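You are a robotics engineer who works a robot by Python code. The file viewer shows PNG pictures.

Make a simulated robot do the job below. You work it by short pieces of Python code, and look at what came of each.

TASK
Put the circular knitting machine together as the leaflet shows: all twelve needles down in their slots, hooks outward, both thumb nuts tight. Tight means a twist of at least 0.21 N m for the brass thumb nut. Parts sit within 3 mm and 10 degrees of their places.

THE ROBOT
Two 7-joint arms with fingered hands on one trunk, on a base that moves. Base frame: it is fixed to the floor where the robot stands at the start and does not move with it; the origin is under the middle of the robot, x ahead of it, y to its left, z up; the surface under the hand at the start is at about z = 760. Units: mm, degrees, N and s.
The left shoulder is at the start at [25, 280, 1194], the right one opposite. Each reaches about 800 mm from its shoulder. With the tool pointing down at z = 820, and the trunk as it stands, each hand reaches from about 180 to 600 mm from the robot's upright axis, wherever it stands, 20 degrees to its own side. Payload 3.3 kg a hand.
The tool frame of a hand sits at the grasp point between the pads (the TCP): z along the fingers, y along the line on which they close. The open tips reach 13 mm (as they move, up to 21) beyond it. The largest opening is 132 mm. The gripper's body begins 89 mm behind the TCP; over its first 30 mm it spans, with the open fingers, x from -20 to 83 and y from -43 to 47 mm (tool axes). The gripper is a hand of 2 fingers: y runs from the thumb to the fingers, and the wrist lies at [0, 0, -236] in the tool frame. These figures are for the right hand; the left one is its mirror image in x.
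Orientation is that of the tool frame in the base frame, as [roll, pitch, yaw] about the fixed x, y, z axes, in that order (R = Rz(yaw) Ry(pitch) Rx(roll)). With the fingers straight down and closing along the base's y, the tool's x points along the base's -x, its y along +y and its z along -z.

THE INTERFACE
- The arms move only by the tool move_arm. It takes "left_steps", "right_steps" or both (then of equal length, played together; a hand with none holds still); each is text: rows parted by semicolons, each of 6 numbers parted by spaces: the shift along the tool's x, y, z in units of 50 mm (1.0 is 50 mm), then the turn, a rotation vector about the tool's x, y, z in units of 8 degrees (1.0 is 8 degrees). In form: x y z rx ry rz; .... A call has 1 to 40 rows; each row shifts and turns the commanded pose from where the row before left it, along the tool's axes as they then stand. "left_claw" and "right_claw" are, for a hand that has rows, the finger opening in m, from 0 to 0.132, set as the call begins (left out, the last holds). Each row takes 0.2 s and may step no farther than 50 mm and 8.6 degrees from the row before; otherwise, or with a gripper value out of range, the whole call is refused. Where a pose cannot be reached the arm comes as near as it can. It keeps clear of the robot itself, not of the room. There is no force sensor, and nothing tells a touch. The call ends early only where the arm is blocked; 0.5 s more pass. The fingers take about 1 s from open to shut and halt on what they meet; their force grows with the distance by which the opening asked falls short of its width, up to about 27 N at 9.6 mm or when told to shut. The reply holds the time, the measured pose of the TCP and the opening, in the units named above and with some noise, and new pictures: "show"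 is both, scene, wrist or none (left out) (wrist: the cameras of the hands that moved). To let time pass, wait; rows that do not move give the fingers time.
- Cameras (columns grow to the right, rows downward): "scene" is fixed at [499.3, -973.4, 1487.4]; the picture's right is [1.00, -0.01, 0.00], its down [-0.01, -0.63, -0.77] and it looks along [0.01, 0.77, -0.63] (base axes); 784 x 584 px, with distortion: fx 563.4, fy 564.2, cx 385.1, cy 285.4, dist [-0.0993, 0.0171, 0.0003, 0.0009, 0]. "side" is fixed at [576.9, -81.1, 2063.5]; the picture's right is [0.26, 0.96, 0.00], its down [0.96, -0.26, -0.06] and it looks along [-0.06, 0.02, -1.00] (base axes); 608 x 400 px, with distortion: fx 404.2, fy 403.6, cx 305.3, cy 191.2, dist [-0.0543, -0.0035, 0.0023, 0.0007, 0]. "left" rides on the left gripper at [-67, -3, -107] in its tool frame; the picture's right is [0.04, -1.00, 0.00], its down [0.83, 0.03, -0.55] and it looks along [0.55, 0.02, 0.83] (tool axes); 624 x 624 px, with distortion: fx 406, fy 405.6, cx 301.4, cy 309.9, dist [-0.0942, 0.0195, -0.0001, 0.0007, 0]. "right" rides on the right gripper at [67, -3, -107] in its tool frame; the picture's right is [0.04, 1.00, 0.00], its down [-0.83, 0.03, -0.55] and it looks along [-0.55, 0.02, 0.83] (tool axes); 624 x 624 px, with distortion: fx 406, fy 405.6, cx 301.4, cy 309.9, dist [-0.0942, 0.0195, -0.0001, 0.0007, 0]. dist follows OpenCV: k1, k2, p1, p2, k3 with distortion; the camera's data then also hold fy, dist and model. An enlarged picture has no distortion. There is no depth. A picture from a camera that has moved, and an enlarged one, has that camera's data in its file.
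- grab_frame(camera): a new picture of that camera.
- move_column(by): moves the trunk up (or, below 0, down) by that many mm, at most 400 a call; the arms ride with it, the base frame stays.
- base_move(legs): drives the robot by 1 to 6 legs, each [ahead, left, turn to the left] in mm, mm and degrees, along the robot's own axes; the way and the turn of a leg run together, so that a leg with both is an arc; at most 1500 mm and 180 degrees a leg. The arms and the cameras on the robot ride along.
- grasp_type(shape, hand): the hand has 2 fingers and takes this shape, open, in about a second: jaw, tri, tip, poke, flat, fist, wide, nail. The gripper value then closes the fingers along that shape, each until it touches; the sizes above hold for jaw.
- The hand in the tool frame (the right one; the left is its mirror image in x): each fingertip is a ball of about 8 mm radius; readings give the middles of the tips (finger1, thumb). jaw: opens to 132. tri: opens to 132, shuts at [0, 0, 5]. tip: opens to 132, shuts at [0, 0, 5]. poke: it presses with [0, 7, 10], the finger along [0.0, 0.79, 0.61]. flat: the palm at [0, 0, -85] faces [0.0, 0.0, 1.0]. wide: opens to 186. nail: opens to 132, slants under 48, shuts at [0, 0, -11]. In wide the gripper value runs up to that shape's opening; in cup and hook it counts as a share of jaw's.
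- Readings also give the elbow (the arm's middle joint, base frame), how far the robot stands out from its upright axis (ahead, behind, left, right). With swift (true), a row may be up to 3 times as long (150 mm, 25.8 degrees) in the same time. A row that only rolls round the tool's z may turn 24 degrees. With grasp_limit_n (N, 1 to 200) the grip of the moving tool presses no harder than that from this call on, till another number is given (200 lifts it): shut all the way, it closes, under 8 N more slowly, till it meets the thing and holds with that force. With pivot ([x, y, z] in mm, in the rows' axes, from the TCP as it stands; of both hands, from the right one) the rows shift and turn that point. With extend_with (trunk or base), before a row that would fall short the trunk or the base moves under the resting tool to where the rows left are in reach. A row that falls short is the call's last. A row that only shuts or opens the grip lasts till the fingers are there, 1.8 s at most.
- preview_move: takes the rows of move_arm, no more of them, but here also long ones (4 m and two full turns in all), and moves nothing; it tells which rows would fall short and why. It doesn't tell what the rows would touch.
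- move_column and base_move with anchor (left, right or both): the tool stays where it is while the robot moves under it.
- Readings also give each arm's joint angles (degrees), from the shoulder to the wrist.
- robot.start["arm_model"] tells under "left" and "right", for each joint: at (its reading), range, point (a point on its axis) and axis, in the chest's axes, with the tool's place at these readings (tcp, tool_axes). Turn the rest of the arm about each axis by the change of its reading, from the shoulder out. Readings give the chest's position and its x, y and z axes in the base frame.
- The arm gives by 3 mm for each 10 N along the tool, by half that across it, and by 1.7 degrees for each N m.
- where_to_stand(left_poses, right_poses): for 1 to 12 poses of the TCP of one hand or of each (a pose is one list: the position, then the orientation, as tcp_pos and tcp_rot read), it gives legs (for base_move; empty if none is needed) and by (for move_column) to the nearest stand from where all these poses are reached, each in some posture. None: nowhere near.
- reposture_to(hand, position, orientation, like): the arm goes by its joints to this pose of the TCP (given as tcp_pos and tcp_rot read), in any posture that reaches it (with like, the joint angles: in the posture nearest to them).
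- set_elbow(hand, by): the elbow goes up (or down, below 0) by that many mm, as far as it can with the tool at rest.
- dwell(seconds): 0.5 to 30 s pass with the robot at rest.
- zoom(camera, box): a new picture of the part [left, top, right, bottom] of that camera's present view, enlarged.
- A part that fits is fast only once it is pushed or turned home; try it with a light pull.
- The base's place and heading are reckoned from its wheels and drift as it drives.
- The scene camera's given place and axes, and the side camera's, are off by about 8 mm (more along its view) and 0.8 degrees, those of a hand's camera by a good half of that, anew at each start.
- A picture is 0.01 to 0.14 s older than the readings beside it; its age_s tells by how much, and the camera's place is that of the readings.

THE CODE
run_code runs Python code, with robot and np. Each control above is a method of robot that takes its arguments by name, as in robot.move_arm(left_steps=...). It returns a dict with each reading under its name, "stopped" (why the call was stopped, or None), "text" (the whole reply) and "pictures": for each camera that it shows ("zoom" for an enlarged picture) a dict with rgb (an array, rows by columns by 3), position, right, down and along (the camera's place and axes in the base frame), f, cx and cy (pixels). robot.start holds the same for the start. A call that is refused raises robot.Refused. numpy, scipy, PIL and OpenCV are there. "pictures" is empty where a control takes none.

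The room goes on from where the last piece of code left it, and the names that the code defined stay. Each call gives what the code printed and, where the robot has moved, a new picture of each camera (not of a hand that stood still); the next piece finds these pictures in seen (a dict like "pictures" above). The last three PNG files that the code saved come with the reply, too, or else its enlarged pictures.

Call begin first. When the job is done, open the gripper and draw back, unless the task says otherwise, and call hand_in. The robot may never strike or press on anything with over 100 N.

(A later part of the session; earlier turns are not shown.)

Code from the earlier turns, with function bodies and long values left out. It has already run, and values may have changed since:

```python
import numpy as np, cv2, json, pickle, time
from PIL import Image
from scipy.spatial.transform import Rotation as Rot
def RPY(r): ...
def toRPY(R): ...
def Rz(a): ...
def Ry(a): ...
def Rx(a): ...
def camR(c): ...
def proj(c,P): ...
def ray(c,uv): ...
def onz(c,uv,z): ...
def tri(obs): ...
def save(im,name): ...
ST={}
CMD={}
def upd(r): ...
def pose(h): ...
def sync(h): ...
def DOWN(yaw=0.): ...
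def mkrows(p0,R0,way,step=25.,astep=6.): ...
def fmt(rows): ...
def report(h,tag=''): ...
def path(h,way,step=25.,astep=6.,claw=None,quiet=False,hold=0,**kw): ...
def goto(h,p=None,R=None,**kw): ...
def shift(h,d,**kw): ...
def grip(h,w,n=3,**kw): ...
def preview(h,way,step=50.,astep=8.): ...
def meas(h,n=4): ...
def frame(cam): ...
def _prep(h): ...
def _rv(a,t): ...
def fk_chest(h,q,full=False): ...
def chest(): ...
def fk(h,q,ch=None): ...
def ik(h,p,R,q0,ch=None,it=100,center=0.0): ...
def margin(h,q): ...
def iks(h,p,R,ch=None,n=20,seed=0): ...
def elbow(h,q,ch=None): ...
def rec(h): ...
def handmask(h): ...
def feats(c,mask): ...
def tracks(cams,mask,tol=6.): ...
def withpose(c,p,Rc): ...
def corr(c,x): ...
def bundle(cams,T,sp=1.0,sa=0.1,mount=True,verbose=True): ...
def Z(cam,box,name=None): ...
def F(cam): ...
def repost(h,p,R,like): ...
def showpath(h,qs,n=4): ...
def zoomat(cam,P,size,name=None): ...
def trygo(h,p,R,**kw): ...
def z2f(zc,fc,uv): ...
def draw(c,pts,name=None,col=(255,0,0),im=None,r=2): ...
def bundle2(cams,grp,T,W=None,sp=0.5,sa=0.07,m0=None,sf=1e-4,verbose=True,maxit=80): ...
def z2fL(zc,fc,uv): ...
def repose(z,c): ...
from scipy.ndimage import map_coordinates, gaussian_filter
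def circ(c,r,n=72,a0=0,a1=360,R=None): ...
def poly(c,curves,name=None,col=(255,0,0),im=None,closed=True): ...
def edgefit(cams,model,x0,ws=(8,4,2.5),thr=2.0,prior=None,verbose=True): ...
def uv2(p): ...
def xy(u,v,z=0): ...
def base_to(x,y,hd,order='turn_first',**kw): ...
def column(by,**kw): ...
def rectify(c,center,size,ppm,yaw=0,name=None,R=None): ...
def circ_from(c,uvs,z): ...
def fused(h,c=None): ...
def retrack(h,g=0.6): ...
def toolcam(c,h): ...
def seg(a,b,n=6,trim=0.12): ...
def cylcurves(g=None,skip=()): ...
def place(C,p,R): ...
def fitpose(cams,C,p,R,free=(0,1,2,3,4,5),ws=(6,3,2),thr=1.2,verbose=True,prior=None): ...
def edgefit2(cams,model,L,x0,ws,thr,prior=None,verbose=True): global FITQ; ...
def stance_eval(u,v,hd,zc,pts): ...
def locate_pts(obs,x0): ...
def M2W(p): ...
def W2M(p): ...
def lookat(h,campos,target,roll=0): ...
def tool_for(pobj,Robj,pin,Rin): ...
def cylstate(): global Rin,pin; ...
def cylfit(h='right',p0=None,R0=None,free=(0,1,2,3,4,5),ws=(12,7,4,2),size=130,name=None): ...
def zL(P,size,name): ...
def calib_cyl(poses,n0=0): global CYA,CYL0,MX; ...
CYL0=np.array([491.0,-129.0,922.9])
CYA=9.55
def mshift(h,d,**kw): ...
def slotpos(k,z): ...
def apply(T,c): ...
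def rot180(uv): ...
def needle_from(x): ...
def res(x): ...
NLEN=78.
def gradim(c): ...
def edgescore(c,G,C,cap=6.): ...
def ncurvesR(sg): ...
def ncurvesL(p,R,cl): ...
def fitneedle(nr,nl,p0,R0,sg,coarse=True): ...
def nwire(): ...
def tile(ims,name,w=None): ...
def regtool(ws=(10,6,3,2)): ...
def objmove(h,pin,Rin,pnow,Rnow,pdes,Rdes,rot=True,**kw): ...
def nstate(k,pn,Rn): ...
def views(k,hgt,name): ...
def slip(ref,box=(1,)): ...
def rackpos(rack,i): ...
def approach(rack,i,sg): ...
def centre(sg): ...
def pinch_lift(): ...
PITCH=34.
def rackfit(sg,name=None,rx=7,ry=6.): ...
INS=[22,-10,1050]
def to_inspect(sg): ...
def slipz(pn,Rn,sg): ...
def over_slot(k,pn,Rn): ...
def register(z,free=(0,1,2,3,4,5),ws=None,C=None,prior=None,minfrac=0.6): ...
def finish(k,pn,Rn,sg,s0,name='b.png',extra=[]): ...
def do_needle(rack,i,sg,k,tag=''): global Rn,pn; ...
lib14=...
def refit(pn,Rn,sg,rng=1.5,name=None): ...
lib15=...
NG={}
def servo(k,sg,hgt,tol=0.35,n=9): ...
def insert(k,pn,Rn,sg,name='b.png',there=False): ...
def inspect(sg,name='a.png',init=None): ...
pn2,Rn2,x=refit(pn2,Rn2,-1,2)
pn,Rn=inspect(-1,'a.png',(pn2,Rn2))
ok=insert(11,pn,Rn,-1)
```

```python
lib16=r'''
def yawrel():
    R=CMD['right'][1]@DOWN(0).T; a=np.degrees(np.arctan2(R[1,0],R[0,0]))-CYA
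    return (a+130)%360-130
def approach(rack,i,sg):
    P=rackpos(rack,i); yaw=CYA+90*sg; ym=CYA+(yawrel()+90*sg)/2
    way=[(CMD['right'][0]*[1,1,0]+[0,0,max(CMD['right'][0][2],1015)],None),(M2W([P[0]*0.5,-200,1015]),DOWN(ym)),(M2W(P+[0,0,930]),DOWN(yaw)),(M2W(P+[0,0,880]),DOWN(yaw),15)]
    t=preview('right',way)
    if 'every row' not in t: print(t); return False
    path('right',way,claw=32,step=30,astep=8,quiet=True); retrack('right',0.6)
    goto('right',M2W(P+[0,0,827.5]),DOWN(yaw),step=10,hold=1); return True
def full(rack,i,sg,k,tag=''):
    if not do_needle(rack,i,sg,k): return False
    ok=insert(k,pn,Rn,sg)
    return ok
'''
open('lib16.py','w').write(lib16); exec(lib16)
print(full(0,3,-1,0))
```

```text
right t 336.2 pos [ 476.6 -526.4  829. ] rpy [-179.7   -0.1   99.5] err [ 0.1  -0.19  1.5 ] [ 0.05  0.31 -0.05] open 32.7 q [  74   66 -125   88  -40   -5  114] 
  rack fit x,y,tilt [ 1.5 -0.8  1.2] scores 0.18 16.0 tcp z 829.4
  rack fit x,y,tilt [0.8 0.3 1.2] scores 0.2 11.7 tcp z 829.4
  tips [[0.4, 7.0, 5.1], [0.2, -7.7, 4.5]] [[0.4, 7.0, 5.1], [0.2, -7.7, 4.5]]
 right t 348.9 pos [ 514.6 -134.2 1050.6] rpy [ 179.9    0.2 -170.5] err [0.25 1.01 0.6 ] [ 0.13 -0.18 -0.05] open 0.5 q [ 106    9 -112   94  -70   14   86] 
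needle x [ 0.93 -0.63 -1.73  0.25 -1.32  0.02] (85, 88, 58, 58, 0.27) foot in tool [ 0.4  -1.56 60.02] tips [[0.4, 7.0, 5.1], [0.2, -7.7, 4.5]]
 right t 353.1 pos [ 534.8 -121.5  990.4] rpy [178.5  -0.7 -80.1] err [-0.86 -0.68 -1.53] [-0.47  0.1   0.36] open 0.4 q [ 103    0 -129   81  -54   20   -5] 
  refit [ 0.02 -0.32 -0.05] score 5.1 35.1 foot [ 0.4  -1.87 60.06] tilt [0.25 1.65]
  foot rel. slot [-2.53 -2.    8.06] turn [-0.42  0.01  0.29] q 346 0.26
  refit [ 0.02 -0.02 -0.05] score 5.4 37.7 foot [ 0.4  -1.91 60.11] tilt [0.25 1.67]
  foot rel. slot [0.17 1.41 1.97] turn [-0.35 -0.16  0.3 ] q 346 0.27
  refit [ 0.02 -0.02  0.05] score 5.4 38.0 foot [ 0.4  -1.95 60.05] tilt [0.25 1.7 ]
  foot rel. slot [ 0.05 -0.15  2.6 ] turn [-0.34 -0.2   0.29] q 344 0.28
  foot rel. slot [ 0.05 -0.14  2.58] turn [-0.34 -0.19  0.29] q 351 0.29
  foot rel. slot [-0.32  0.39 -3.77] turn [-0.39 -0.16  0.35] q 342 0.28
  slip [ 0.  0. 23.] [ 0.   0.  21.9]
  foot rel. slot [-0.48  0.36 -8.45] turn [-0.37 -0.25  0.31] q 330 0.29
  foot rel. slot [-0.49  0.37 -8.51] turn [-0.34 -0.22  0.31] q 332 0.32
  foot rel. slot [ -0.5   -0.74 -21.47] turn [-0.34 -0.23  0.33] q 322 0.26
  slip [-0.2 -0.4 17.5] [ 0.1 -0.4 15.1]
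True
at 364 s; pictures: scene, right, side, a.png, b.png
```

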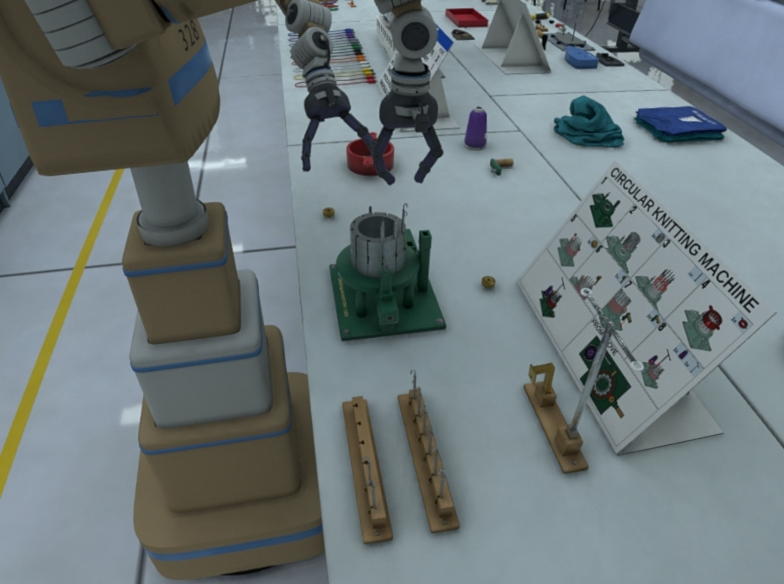

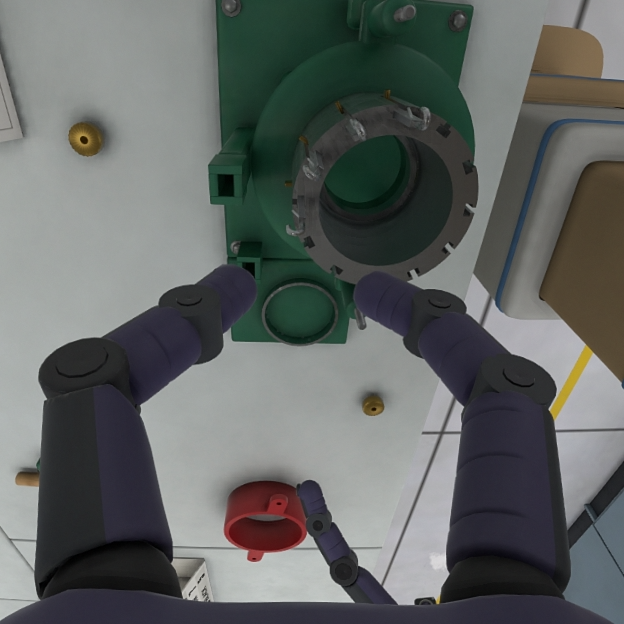

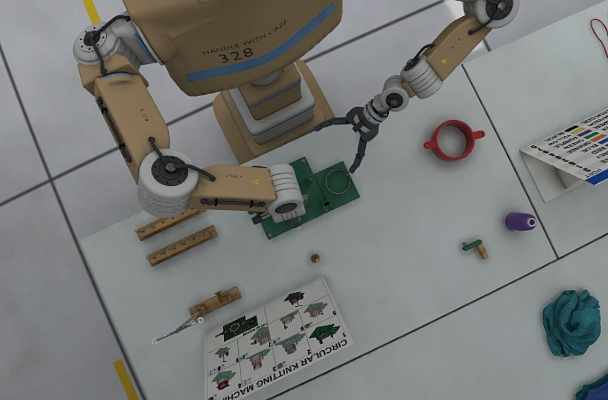

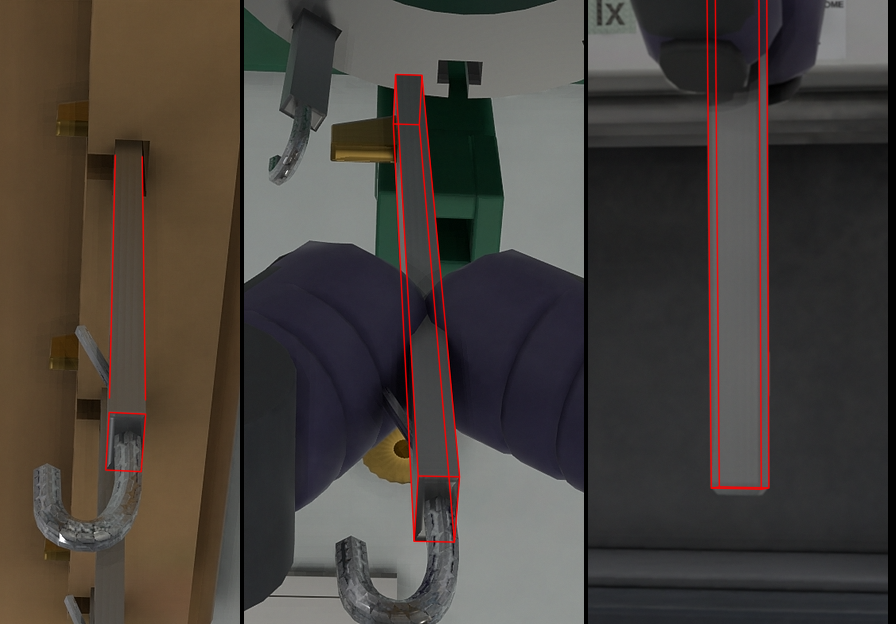

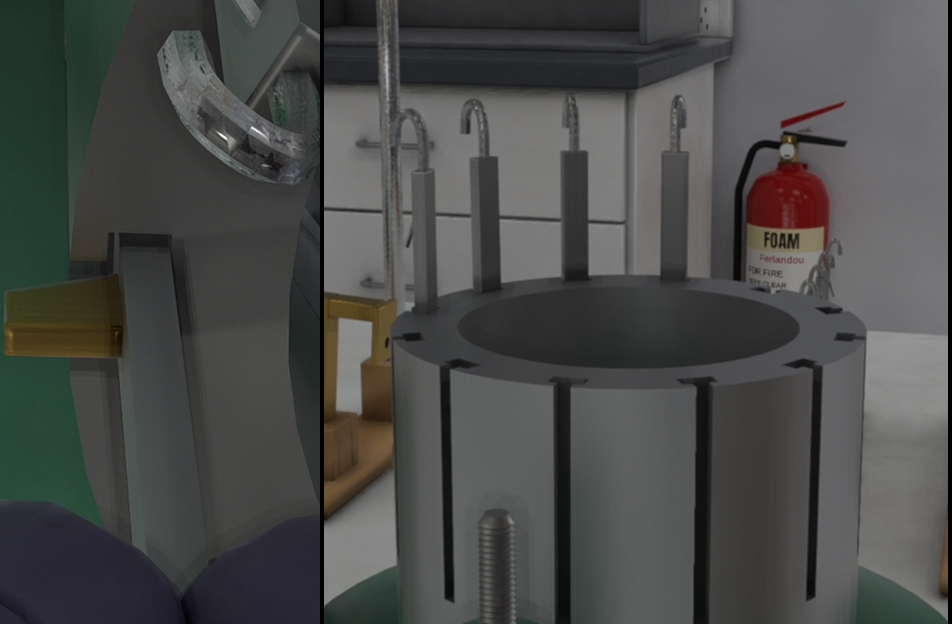

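```python
src=open('lib13.py').read().split('def servo')[0].replace("best[2][0]<0.5*best[2][1] or best[2][2]>0.36","best[2][0]<0.48*best[2][1] or best[2][2]>0.42"); exec(src)
def rackpos(rack,i): return np.array([-81.0+92*rack,-286.3-PITCH*i,0])
print(full(0,4,-1,1))
```

```text
right t 372.9 pos [ 480.2 -558.6  827.8] rpy [-179.8    0.    99.7] err [-0.99  0.29  0.3 ] [-0.03  0.2   0.15] open 33.0 q [  73   68 -124   83  -40   -1  108] 
  rack fit x,y,tilt [1.  1.4 1.2] scores 0.2 11.4 tcp z 827.4
  rack fit x,y,tilt [-0.   1.2  1.2] scores 0.2 11.5 tcp z 827.7
  tips [[-0.4, 8.0, 3.3], [0.0, -7.1, 4.5]] [[0.3, 7.1, 4.3], [0.0, -7.1, 4.5]]
 right t 385.3 pos [ 512.1 -133.1 1051. ] rpy [ 179.9    0.  -170.5] err [-2.25  2.11  1.  ] [ 0.1   0.02 -0.05] open 1.6 q [ 107    9 -112   94  -69   15   87] 
needle x [ 0.6   0.74 -0.78 -0.25 -1.13 -0.14] (81, 88, 58, 58, 0.3) foot in tool [-0.51 -1.05 59.07] tips [[0.3, 7.1, 4.3], [0.0, -7.1, 4.5]]
 right t 390.3 pos [ 526.3 -100.9  988.9] rpy [178.8   0.1 -50.3] err [-0.42 -0.4  -2.08] [-0.16 -0.04  0.01] open 1.7 q [ 104   -4 -129   80  -53   21  -32] 
  refit [ 0.14 -0.02  0.05] score 5.6 29.7 foot [-0.51 -1.2  59.02] tilt [-0.25  1.16]
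  foot rel. slot [-1.29 -0.95  7.23] turn [-0.14  0.04 -0.06] q 355 0.26
  refit [ 0.02  0.08 -0.05] score 5.6 28.9 foot [-0.51 -1.15 59.07] tilt [-0.25  1.08]
  foot rel. slot [-0.87  0.52  3.46] turn [-0.16  0.13 -0.07] q 347 0.27
  refit [ 0.02 -0.02  0.05] score 5.8 30.9 foot [-0.51 -1.19 59.02] tilt [-0.25  1.11]
  foot rel. slot [0.59 0.22 1.9 ] turn [-0.16  0.07 -0.05] q 344 0.3
  refit [-0.04 -0.02 -0.05] score 5.7 31.4 foot [-0.51 -1.17 59.07] tilt [-0.25  1.13]
Traceback (most recent call last):
  File "code76", line 4, in <module>
    print(full(0,4,-1,1))
          ~~~~^^^^^^^^^^
RuntimeError: cylinder fit failed (351, 480, 0.44006177939330604)
at 392 s; pictures: scene, right, side, a.png, bad.png
```

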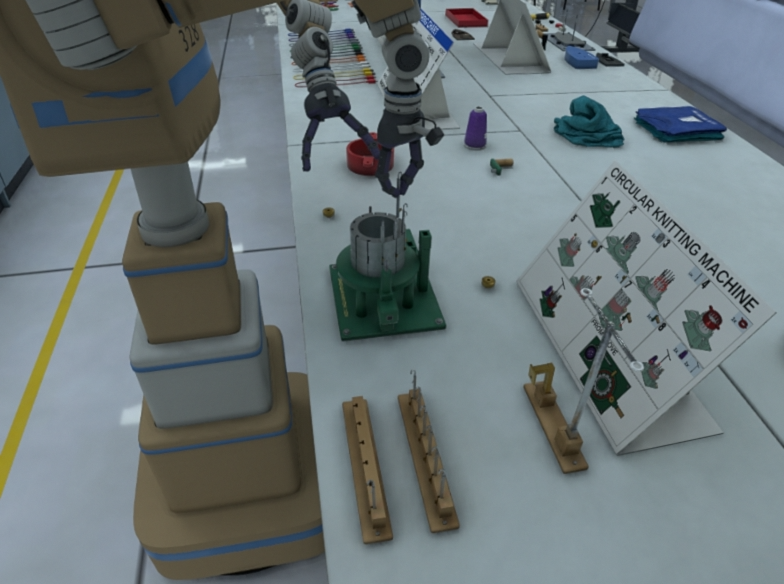

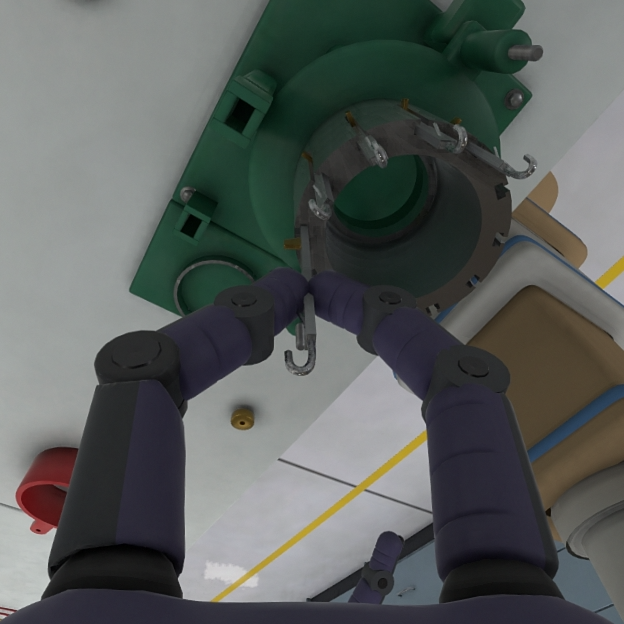

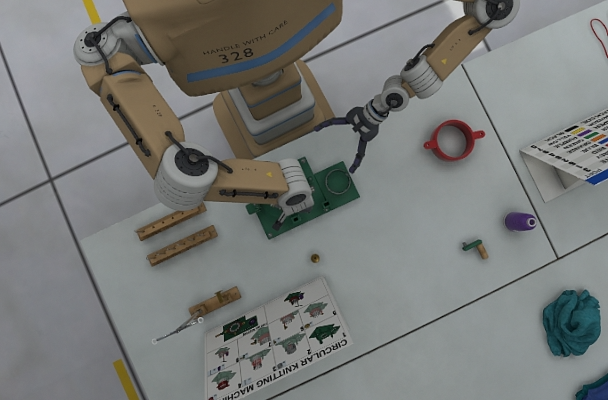

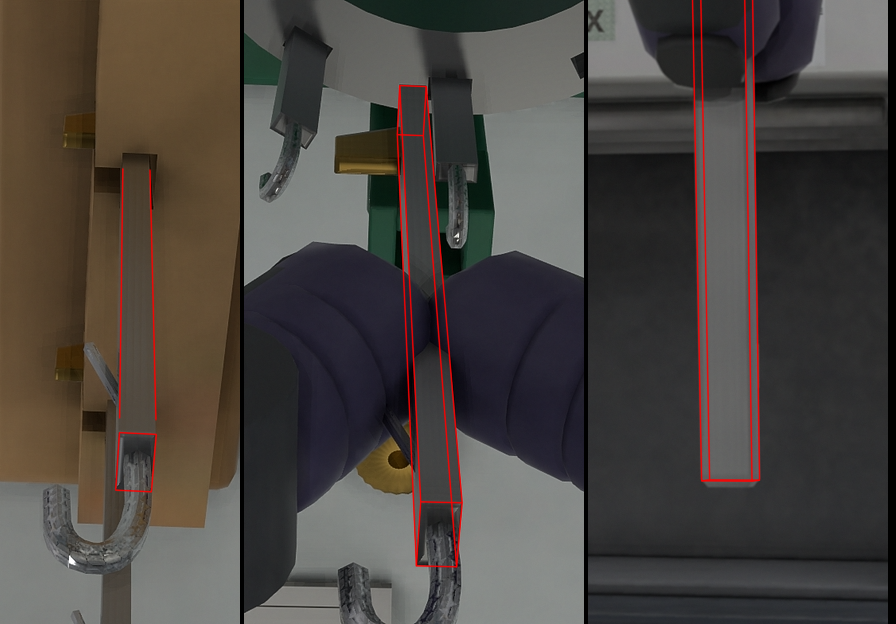

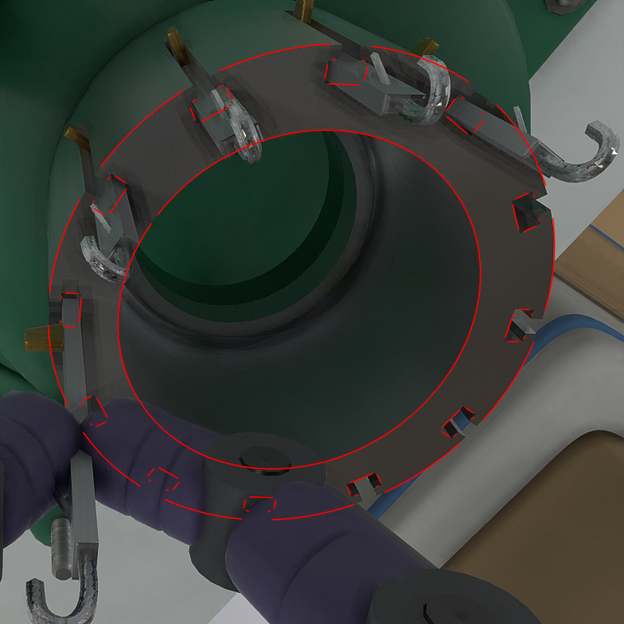

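```python
lib17=r'''
FILLED={9,10,11,0}
import itertools
def boxpts(x0,x1,y0,y1,z0,z1): return np.array(list(itertools.product((x0,x1),(y0,y1),(z0,z1))),float)
def cylmask(z,held):
    m=np.full(z['rgb'].shape[:2],255,np.uint8)
    for k in FILLED:
        for b in (boxpts(-2.5,3,-4,4,1.5,33),boxpts(-2.5,10.5,-2.5,2.5,31,46),boxpts(0,6,-1.5,1.5,15,28)):
            uv=proj(z,slotpos(k,CYL0[2])+b@Rz(CYA+30*k).T); cv2.fillConvexPoly(m,cv2.convexHull(np.round(uv).astype(np.int32)),0)
    if held:
        f=withpose(robot.start['pictures']['right'],z['position'],camR(z).T)
        for pl in ([(95,420),(95,335),(160,320),(210,283),(270,262),(335,264),(410,281),(512,345),(540,480),(430,480),(410,400),(310,335),(200,410)],[(292,224),(312,224),(322,290),(298,290)],[(274,234),(300,234),(300,254),(274,254)]):
            P=[o+v*100 for o,v in (ray(f,uv) for uv in pl)]; cv2.fillPoly(m,[np.round(proj(z,P)).astype(np.int32)],0)
    return cv2.erode(m,np.ones((7,7),np.uint8))
def register(z,free=(0,1,2,3,4,5),ws=None,held=None):
    held=len(free)==6 if held is None else held
    C=cylcurves(skip=FILLED); z=dict(z); z['mask']=cylmask(z,held); best=None
    uv=np.round(proj(z,np.concatenate(place(C,CYL0,Rz(CYA))))).astype(int).clip(0,623); nvis=int((z['mask'][uv[:,1],uv[:,0]]>0).sum())
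    for st in [(0,0,0),(2,0,0),(-2,0,0),(0,2,0),(0,-2,0),(0,0,2.5),(0,0,-2.5),(3,3,0),(-3,3,0),(3,-3,0),(-3,-3,0)]:
        p,R=fitpose([z],C,CYL0+st,Rz(CYA),free=(0,1,2),ws=(22,13,7,4),verbose=False,prior=[3,3,2])
        p,R=fitpose([z],C,p,R,free=free,ws=(4,3,2,2),verbose=False,prior=np.array([3,3,3,.15,.15,.1])[list(free)])
        q=(FITQ[0],nvis,FITQ[2]); sc=q[0]/nvis-q[2]
        if best is None or sc>best[3]: best=(p,R,q,sc)
        if q[0]>0.8*nvis and q[2]<0.31: best=(p,R,q,sc); break
    p,R,q,sc=best; Rr=Rz(CYA)@R.T
    global LASTREG; LASTREG=lambda name: save(poly(z,place(C,p,R),closed=False,im=(z['rgb']*(0.6+0.4*(z['mask'][...,None]>0))).astype(np.uint8)),name)
    if q[0]<0.65*nvis or q[2]>0.42 or Rot.from_matrix(Rr).magnitude()>np.radians(1.0): LASTREG('bad.png'); raise RuntimeError('cylinder fit failed %s'%(q,))
    return (CYL0-Rr@p,Rr),p-CYL0,q
def nstate(k,pn,Rn):
    pt,Rt,q,z=regtool(); p=pt+Rt@pn; R=Rt@Rn; Rk=Rz(CYA+30*k)
    e=Rk.T@(p-slotpos(k,CYL0[2])); a=Rot.from_matrix(Rk.T@R).as_rotvec(degrees=True)
    print('  foot rel. slot',e,'turn',a,'q',q[0],q[1],round(q[2],2)); return p,R,e,a
def full(rack,i,sg,k,tag=''):
    if not do_needle(rack,i,sg,k): return False
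    ok=insert(k,pn,Rn,sg)
    if ok: FILLED.add(k)
    return ok
'''
open('lib17.py','w').write(lib17); exec(lib17)
nstate(1,NG['p'],NG['R']); LASTREG('a.png')
ok=insert(1,NG['p'],NG['R'],-1,there=True); print(ok)
if ok: FILLED.add(1)
```

```text
foot rel. slot [ 0.29 -0.53  2.28] turn [-0.19  0.14 -0.03] q 174 174 0.27
  refit [ 0.02 -0.02  0.05] score 5.8 30.9 foot [-0.51 -1.2  59.02] tilt [-0.25  1.16]
  foot rel. slot [ 0.3  -0.51  2.16] turn [-0.15  0.19 -0.03] q 174 174 0.25
  refit [ 0.02  0.08 -0.05] score 5.8 32.4 foot [-0.51 -1.15 59.07] tilt [-0.25  1.08]
  foot rel. slot [ 0.25 -0.62  2.44] turn [-0.21  0.17 -0.02] q 176 176 0.26
  refit [-0.04 -0.12  0.05] score 5.7 31.7 foot [-0.51 -1.22 59.02] tilt [-0.25  1.21]
  foot rel. slot [-0.23 -0.4   2.41] turn [-0.09  0.09 -0.07] q 171 175 0.25
  refit [ 0.02  0.08 -0.05] score 5.7 31.2 foot [-0.51 -1.17 59.07] tilt [-0.25  1.13]
  foot rel. slot [-0.24 -0.01  3.08] turn [-0.19  0.12 -0.02] q 182 186 0.26
  foot rel. slot [-0.21 -0.03  3.11] turn [-0.19  0.13 -0.02] q 182 186 0.25
  foot rel. slot [ 0.26 -0.09 -3.25] turn [-0.19  0.17 -0.07] q 176 177 0.26
  slip [ 0.   0.  16.8] [ 0.   0.  15.5]
  foot rel. slot [ 0.3   0.61 -7.16] turn [-0.16  0.09 -0.03] q 171 171 0.25
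  foot rel. slot [ 0.29  0.61 -7.2 ] turn [-0.14  0.12 -0.04] q 171 171 0.25
  foot rel. slot [ -0.81  -0.33 -21.1 ] turn [-0.23 -0.03 -0.02] q 157 153 0.25
  slip [ 0.  -0.2 12.3] [6.6 0.2 8.6]
stuck (np.float64(6.6), np.float64(0.2), np.float64(8.6))
False
at 400 s; pictures: scene, right, side, a.png, b.png
```

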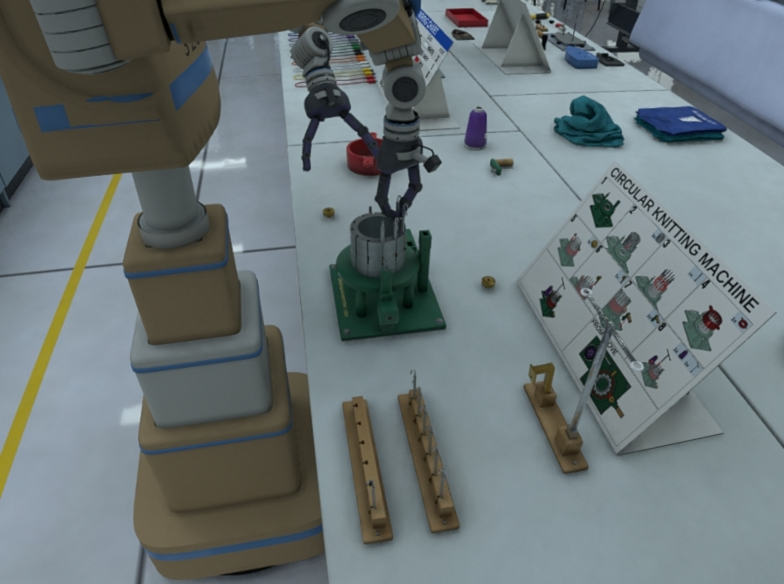

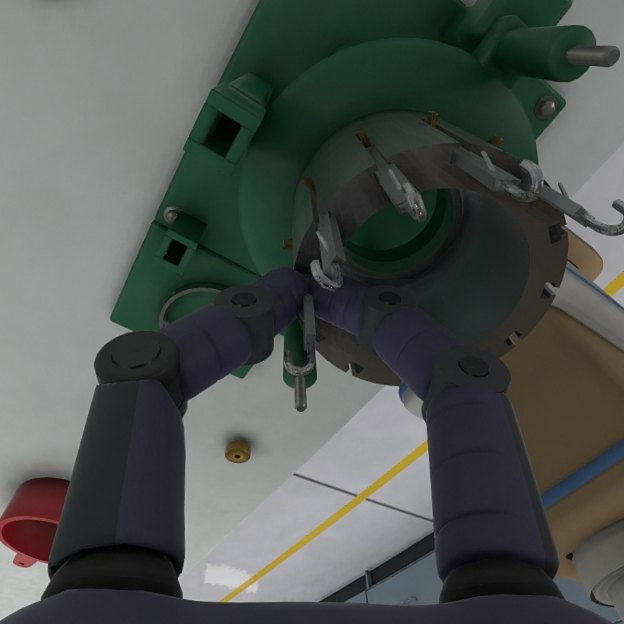

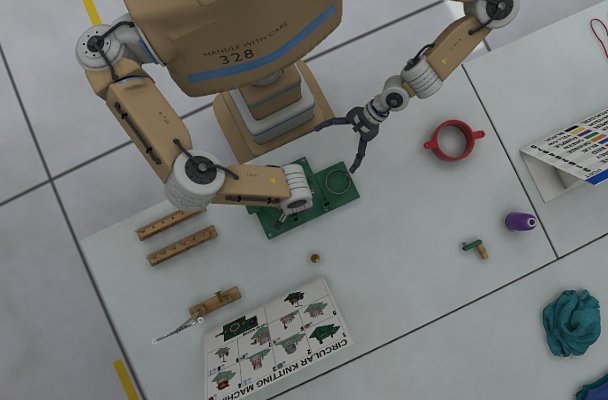

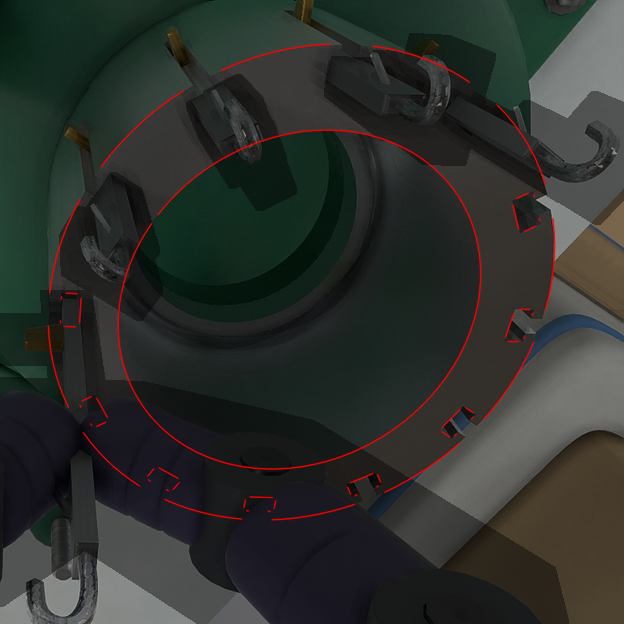

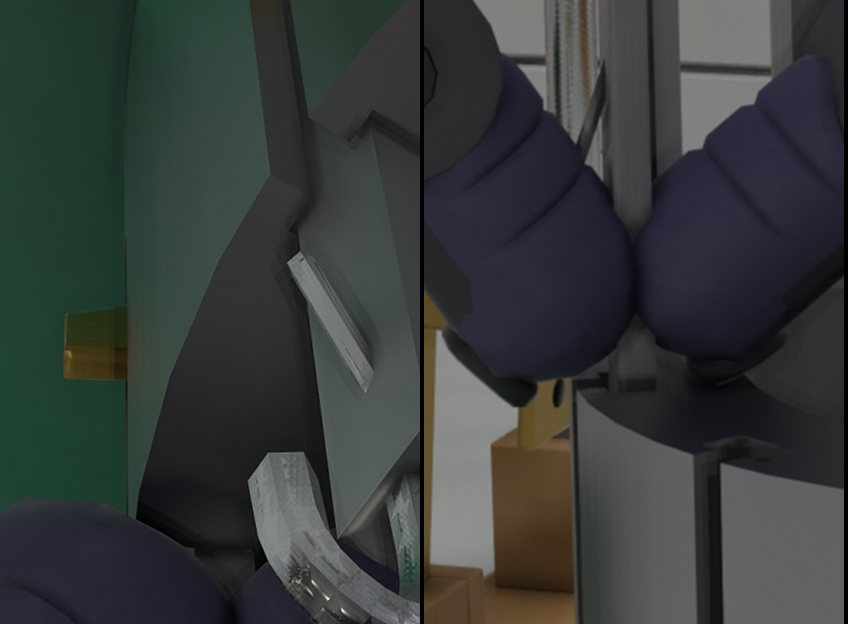

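```python
shift('right',[0,0,1.5],quiet=True); grip('right',32,n=5,quiet=True); shift('right',[0,0,50],step=10,quiet=True); shift('right',[0,0,30],step=15,quiet=True)
FILLED.add(1)
def finish(k,pn,Rn,sg,s0,name='b.png',extra=[]):
    p,R,e,a=nstate(k,pn,Rn)
    shift('right',[0,0,-22-e[2]]-Rz(CYA+30*k)@[e[0],e[1],0]*0.5,step=3,hold=1,quiet=True); p,R,e,a=nstate(k,pn,Rn); s2=slipz(pn,Rn,sg)
    if abs(s2[0]-s0[0])>1.2: print('stuck',s2); views(k,0,name); return False
    depth=min(40.,pn[2]-19.5)
    shift('right',np.array([0,0,-depth-e[2]])-Rz(CYA+30*k)@[e[0],e[1],0]*0.5,step=3,hold=1,quiet=True); s3=slipz(pn,Rn,sg); print('  slip',np.array(s2),np.array(s3))
    grip('right',32,n=5,quiet=True); shift('right',[0,0,50],step=10,quiet=True); shift('right',[0,0,30],step=15,quiet=True)
    zl=zoomat('left',CYL0+[0,0,5],130)
    tile(extra+[np.rot90(zl['rgb'],2)],name); return True
print(full(0,5,-1,2))
```

```text
right t 413.8 pos [ 485.4 -593.4  827.2] rpy [179.9  -0.1  99.5] err [-1.43 -0.99 -0.3 ] [ 0.12 -0.08 -0.05] open 32.8 q [  69   70 -120   76  -40    4  102] 
  rack fit x,y,tilt [ 7.1 -1.3  1.2] scores 0.15 9.0 tcp z 827.9
rack fit doubtful
False
at 414 s; pictures: scene, right, side, a.png
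```

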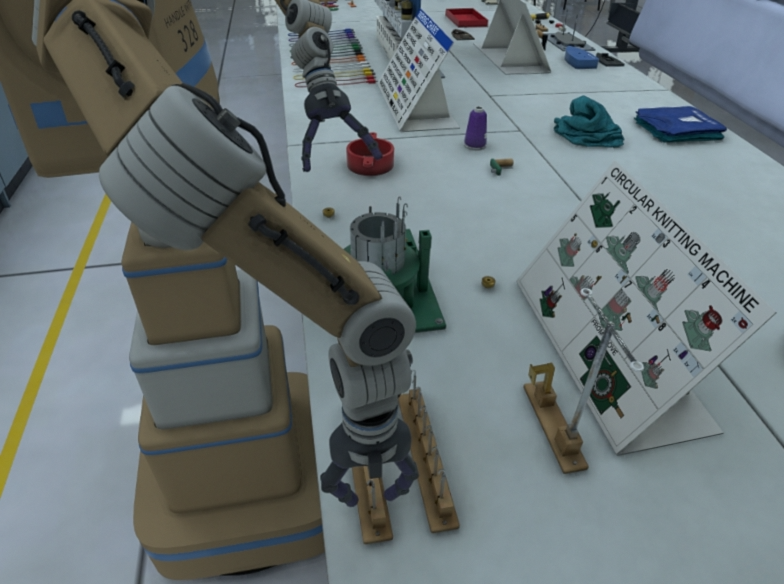

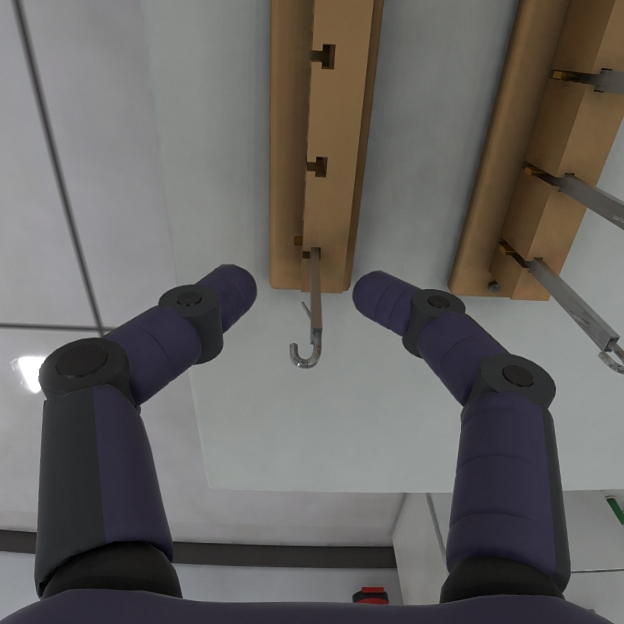

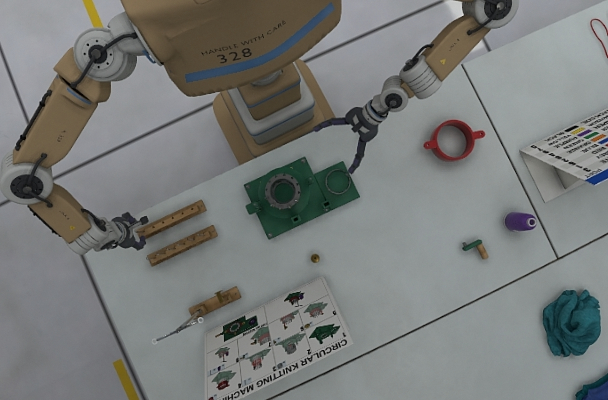

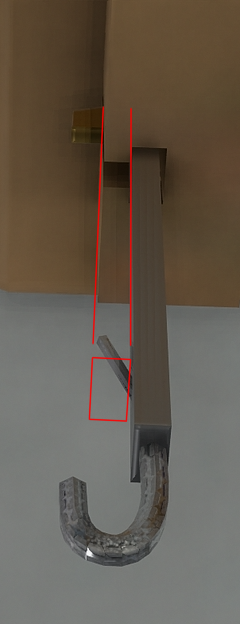

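```python
lib18=r'''
def rackfit(sg,name=None,rx=4,ry=4.):
    z=toolcam(Z('right',[225,205,385,385]),'right'); p,R=fused('right'); G=gradim(z)
    f=gaussian_filter(z['rgb'].astype(float),(1,1,0)); ch=np.clip((f[...,0]-f[...,2])/(f.sum(2)+1)/0.12,0,1)
    Rh=np.array([[0,sg,0],[sg,0,0],[0,0,-1.]]).T; y=3*sg
    line=lambda x,z0=29,z1=76,n=30:seg([x,y,z0],[x,y,z1],n,0)
    Cin=np.concatenate([line(1,27,38,8),line(0,27,38,8),line(-1,27,38,8)]); Cout=np.concatenate([line(2.3,30,40,8),line(-2.4,28,38,8)])
    C=[line(1.5),line(-1.5)]; CT=[seg([-1.2,y,NLEN],[1.2,y,NLEN],10,0)]
    zt=p[2]-846.0+NLEN; piv=np.array([0,0,zt-4.6])
    def pr(x):
        Rr=Rh@_rv(np.array([0,1.,0]),np.radians(x[2])); return np.array([x[0],x[1],4.6])-Rr@piv,Rr
    def samp(im,P,q):
        uv=np.round(proj(z,q[0]+P@q[1].T)).astype(int).clip(0,623); return im[uv[:,1],uv[:,0]].mean()
    def lat(x):
        q=pr(x); return edgescore(z,G,place(C,*q),4)/4+1.5*(samp(ch,Cout,q)-samp(ch,Cin,q))
    def top(x): return edgescore(z,G,place(CT,*pr(x)),10)/10
    c=sorted([(lat([0,b,t]),b,t) for b in np.arange(-ry,ry+.01,0.15) for t in np.arange(-2.4,2.41,0.3)],reverse=True)[:40]
    s,x=max((lat([a,b,t])+top([a,b,t])-0.01*a*a,[a,b,t]) for _,b,t in c for a in np.arange(-rx,rx+.01,0.15))
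    im=poly(z,place(nwire()[1:2]+[c[[0,-1]] for c in C],*pr(x)),closed=False)
    print('  rack fit x,y,tilt',np.round(x,2),'scores',round(lat(x),2),round(top(x),2),'tcp z',round(p[2],1))
    return np.array(x),im[:,200:440]
def do_needle(rack,i,sg,k,tag='',there=False):
    global pn,Rn
    if not there and not approach(rack,i,sg): return False
    for it in range(5):
        x,im=rackfit(sg)
        if abs(x[0])<0.8 and abs(x[1]-0.6)<0.7: break
        if np.abs(x[:2]).max()>3.6 or it==4: save(im,'a.png'); print('rack fit doubtful'); return False
        shift('right',CMD['right'][1]@np.array([x[0],x[1]-0.6,0])*0.7,quiet=True,hold=1)
    if not pinch_lift(): print('nothing held'); return False
    if not to_inspect(sg): return False
    pn,Rn=inspect(sg,'i.png'); ii=np.array(Image.open('i.png')); import os; os.remove('i.png')
    tile([im,ii],'a%s.png'%tag)
    if not(55<pn[2]<62 and abs(pn[0])<3): print('odd grip'); return False
    return True
def full(rack,i,sg,k,there=False):
    if not do_needle(rack,i,sg,k,there=there): return False
    ok=insert(k,pn,Rn,sg)
    if ok: FILLED.add(k)
    return ok
'''
open('lib18.py','w').write(lib18); exec(lib18)
x,im=rackfit(-1); save(im,'a.png')
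```

```text
rack fit x,y,tilt [0.35 2.3  1.2 ] scores 0.91 0.7 tcp z 827.9
at 414 s; pictures: a.png
```

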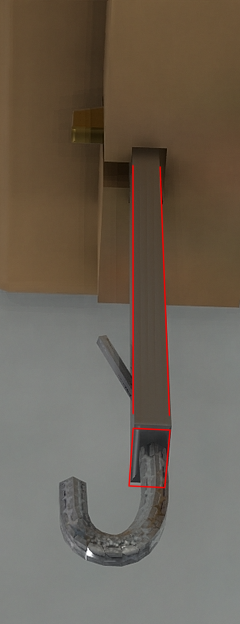

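```python
print(full(0,5,-1,2,there=True))
```

```text
rack fit x,y,tilt [0.35 2.3  1.2 ] scores 0.91 0.68 tcp z 827.9
  rack fit x,y,tilt [-0.1   0.95  0.9 ] scores 0.89 0.66 tcp z 828.2
  tips [[0.0, 7.4, 5.1], [0.1, -7.8, 3.6]] [[-0.5, 7.7, 4.0], [0.1, -7.8, 3.6]]
 right t 427.1 pos [ 510.1 -134.8 1052.5] rpy [ 179.8    0.2 -170.4] err [-4.25  0.41  2.5 ] [ 0.23 -0.16  0.05] open 0.7 q [ 108   10 -113   96  -68   15   88] 
needle x [ 0.62 -0.51 -0.78  0.18 -1.91 -0.94] (88, 88, 58, 58, 0.25) foot in tool [ 0.35 -1.79 59.05] tips [[-0.1, 7.2, 4.7], [-0.4, -5.8, 4.2]]
 right t 432.9 pos [507.5 -87.  992.3] rpy [177.8  -0.6 -19.5] err [ 1.01 -1.05  1.32] [-0.41 -0.31  0.  ] open 0.7 q [ 105   -7 -128   82  -55   20  -59] 
  refit [ 0.02 -0.72 -0.05] score 5.4 25.5 foot [ 0.36 -2.47 59.08] tilt [0.16 2.64]
  foot rel. slot [-1.99 -1.87 10.71] turn [-0.11 -0.4   0.07] q 162 164 0.31
  refit [-0.04  0.08  0.05] score 5.4 27.4 foot [ 0.36 -2.36 59.03] tilt [0.16 2.57]
  foot rel. slot [ 0.03 -0.19  2.99] turn [-0.18 -0.32  0.06] q 163 151 0.25
  foot rel. slot [ 0.02 -0.18  2.96] turn [-0.14 -0.31  0.07] q 163 151 0.26
  foot rel. slot [ 0.01  0.03 -4.49] turn [-0.17 -0.34  0.07] q 156 145 0.26
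  slip [ 0.9  0.  14.1] [ 0.9  0.  14.1]
  foot rel. slot [ 0.04  0.03 -9.31] turn [-0.23 -0.51  0.13] q 145 143 0.25
  foot rel. slot [ 0.04  0.04 -9.31] turn [-0.23 -0.52  0.13] q 145 143 0.25
  foot rel. slot [ -0.3   -0.69 -22.7 ] turn [-0.25 -0.41  0.14] q 129 133 0.25
  slip [ 0.7 -0.1 17.5] [ 1.  -0.2 18.4]
True
at 444 s; pictures: scene, right, side, a.png, b.png
```

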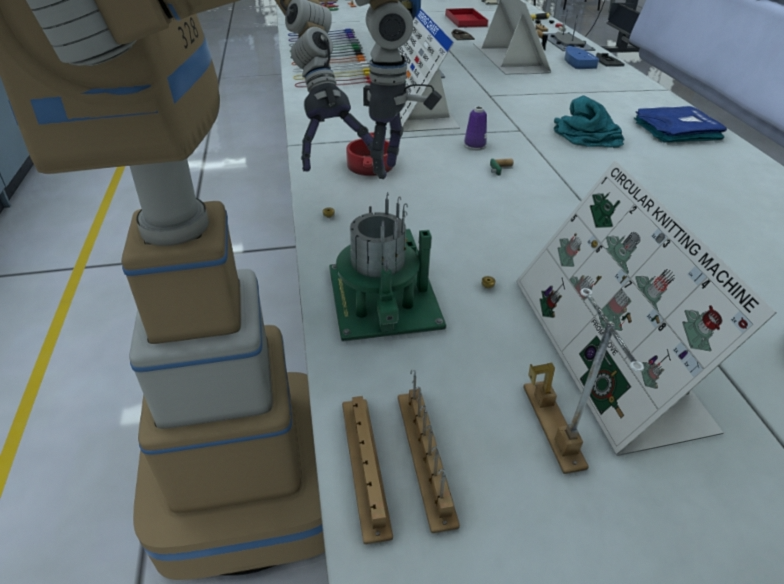

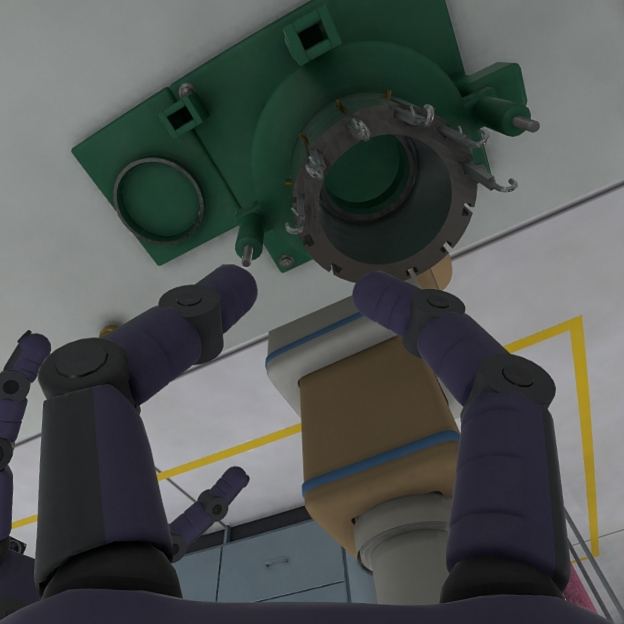

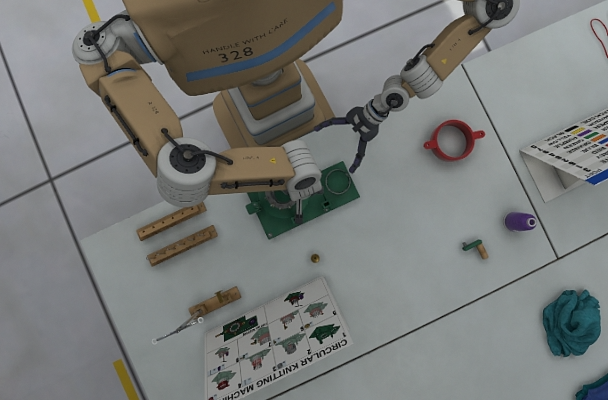

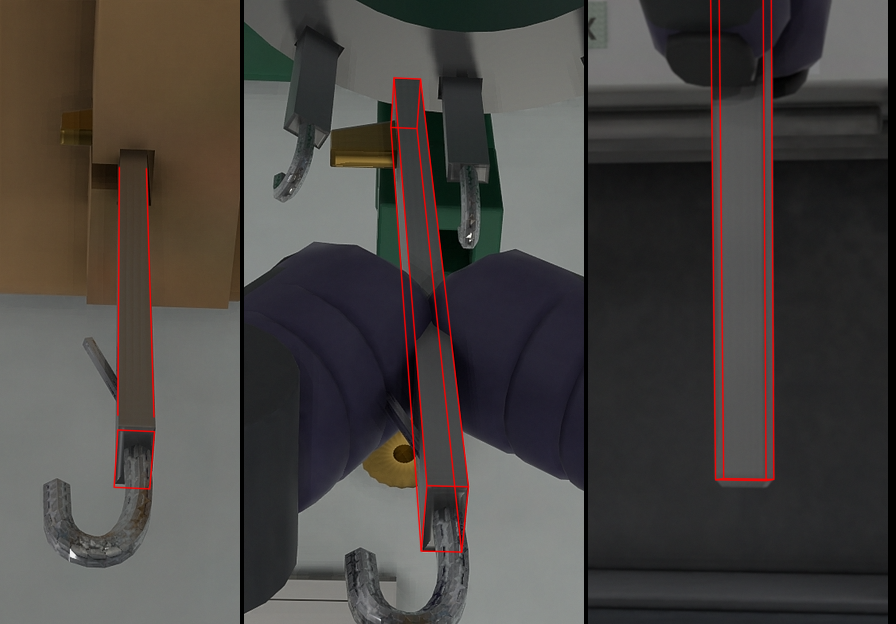

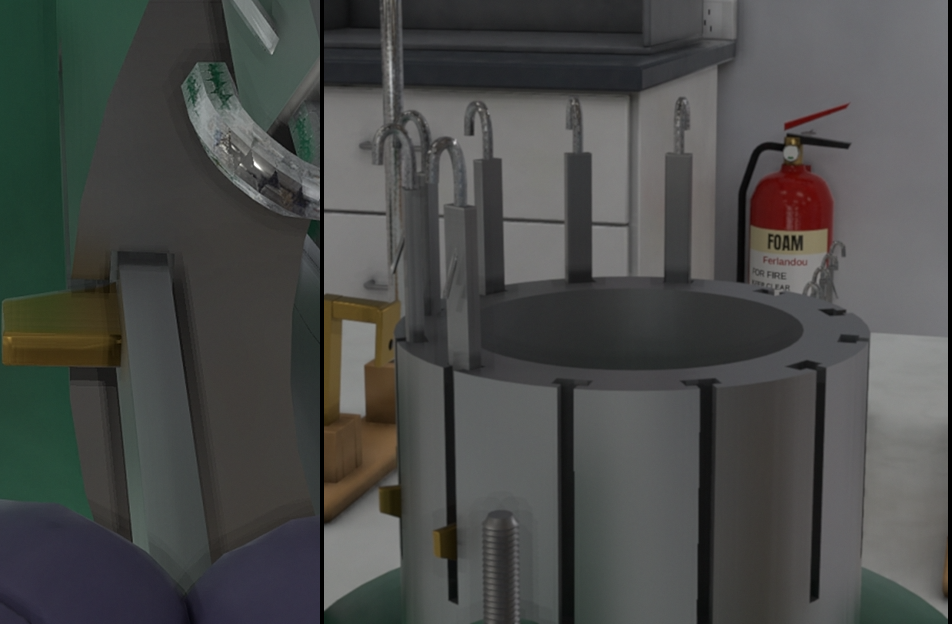

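```python
sg=1; P=rackpos(1,5)+[0.5,0,0]; yaw=CYA+90
way=[(M2W([5,-200,1015]),DOWN(CYA+120)),(M2W(P+[0,0,930]),DOWN(yaw)),(M2W(P+[0,0,880]),DOWN(yaw),15),(M2W(P+[0,0,827]),DOWN(yaw),15)]
print(preview('right',way))
path('right',way[:3],claw=32,astep=8); retrack('right',0.6)
z=zoomat('right',M2W(P+[0,0,820]),70)
Rn_=Rz(CYA+180); poly(z,place(nwire(),M2W(P+[0,0,768]),Rn_),'a.png',closed=False);
```

```text
every row is in reach
right fingertips at the last pose, as now bent (base frame): [[555.0, -582.0, 824.0], [603.0, -574.0, 825.0]]
 right t 449.2 pos [ 580.7 -580.7  881.9] rpy [179.8   0.1 -80.1] err [ 2.66 -3.63  1.9 ] [0.06 0.21 0.35] open 32.9 q [  81   56 -126   57  -49   18  -79]
at 449 s; pictures: scene, right, side, a.png
```

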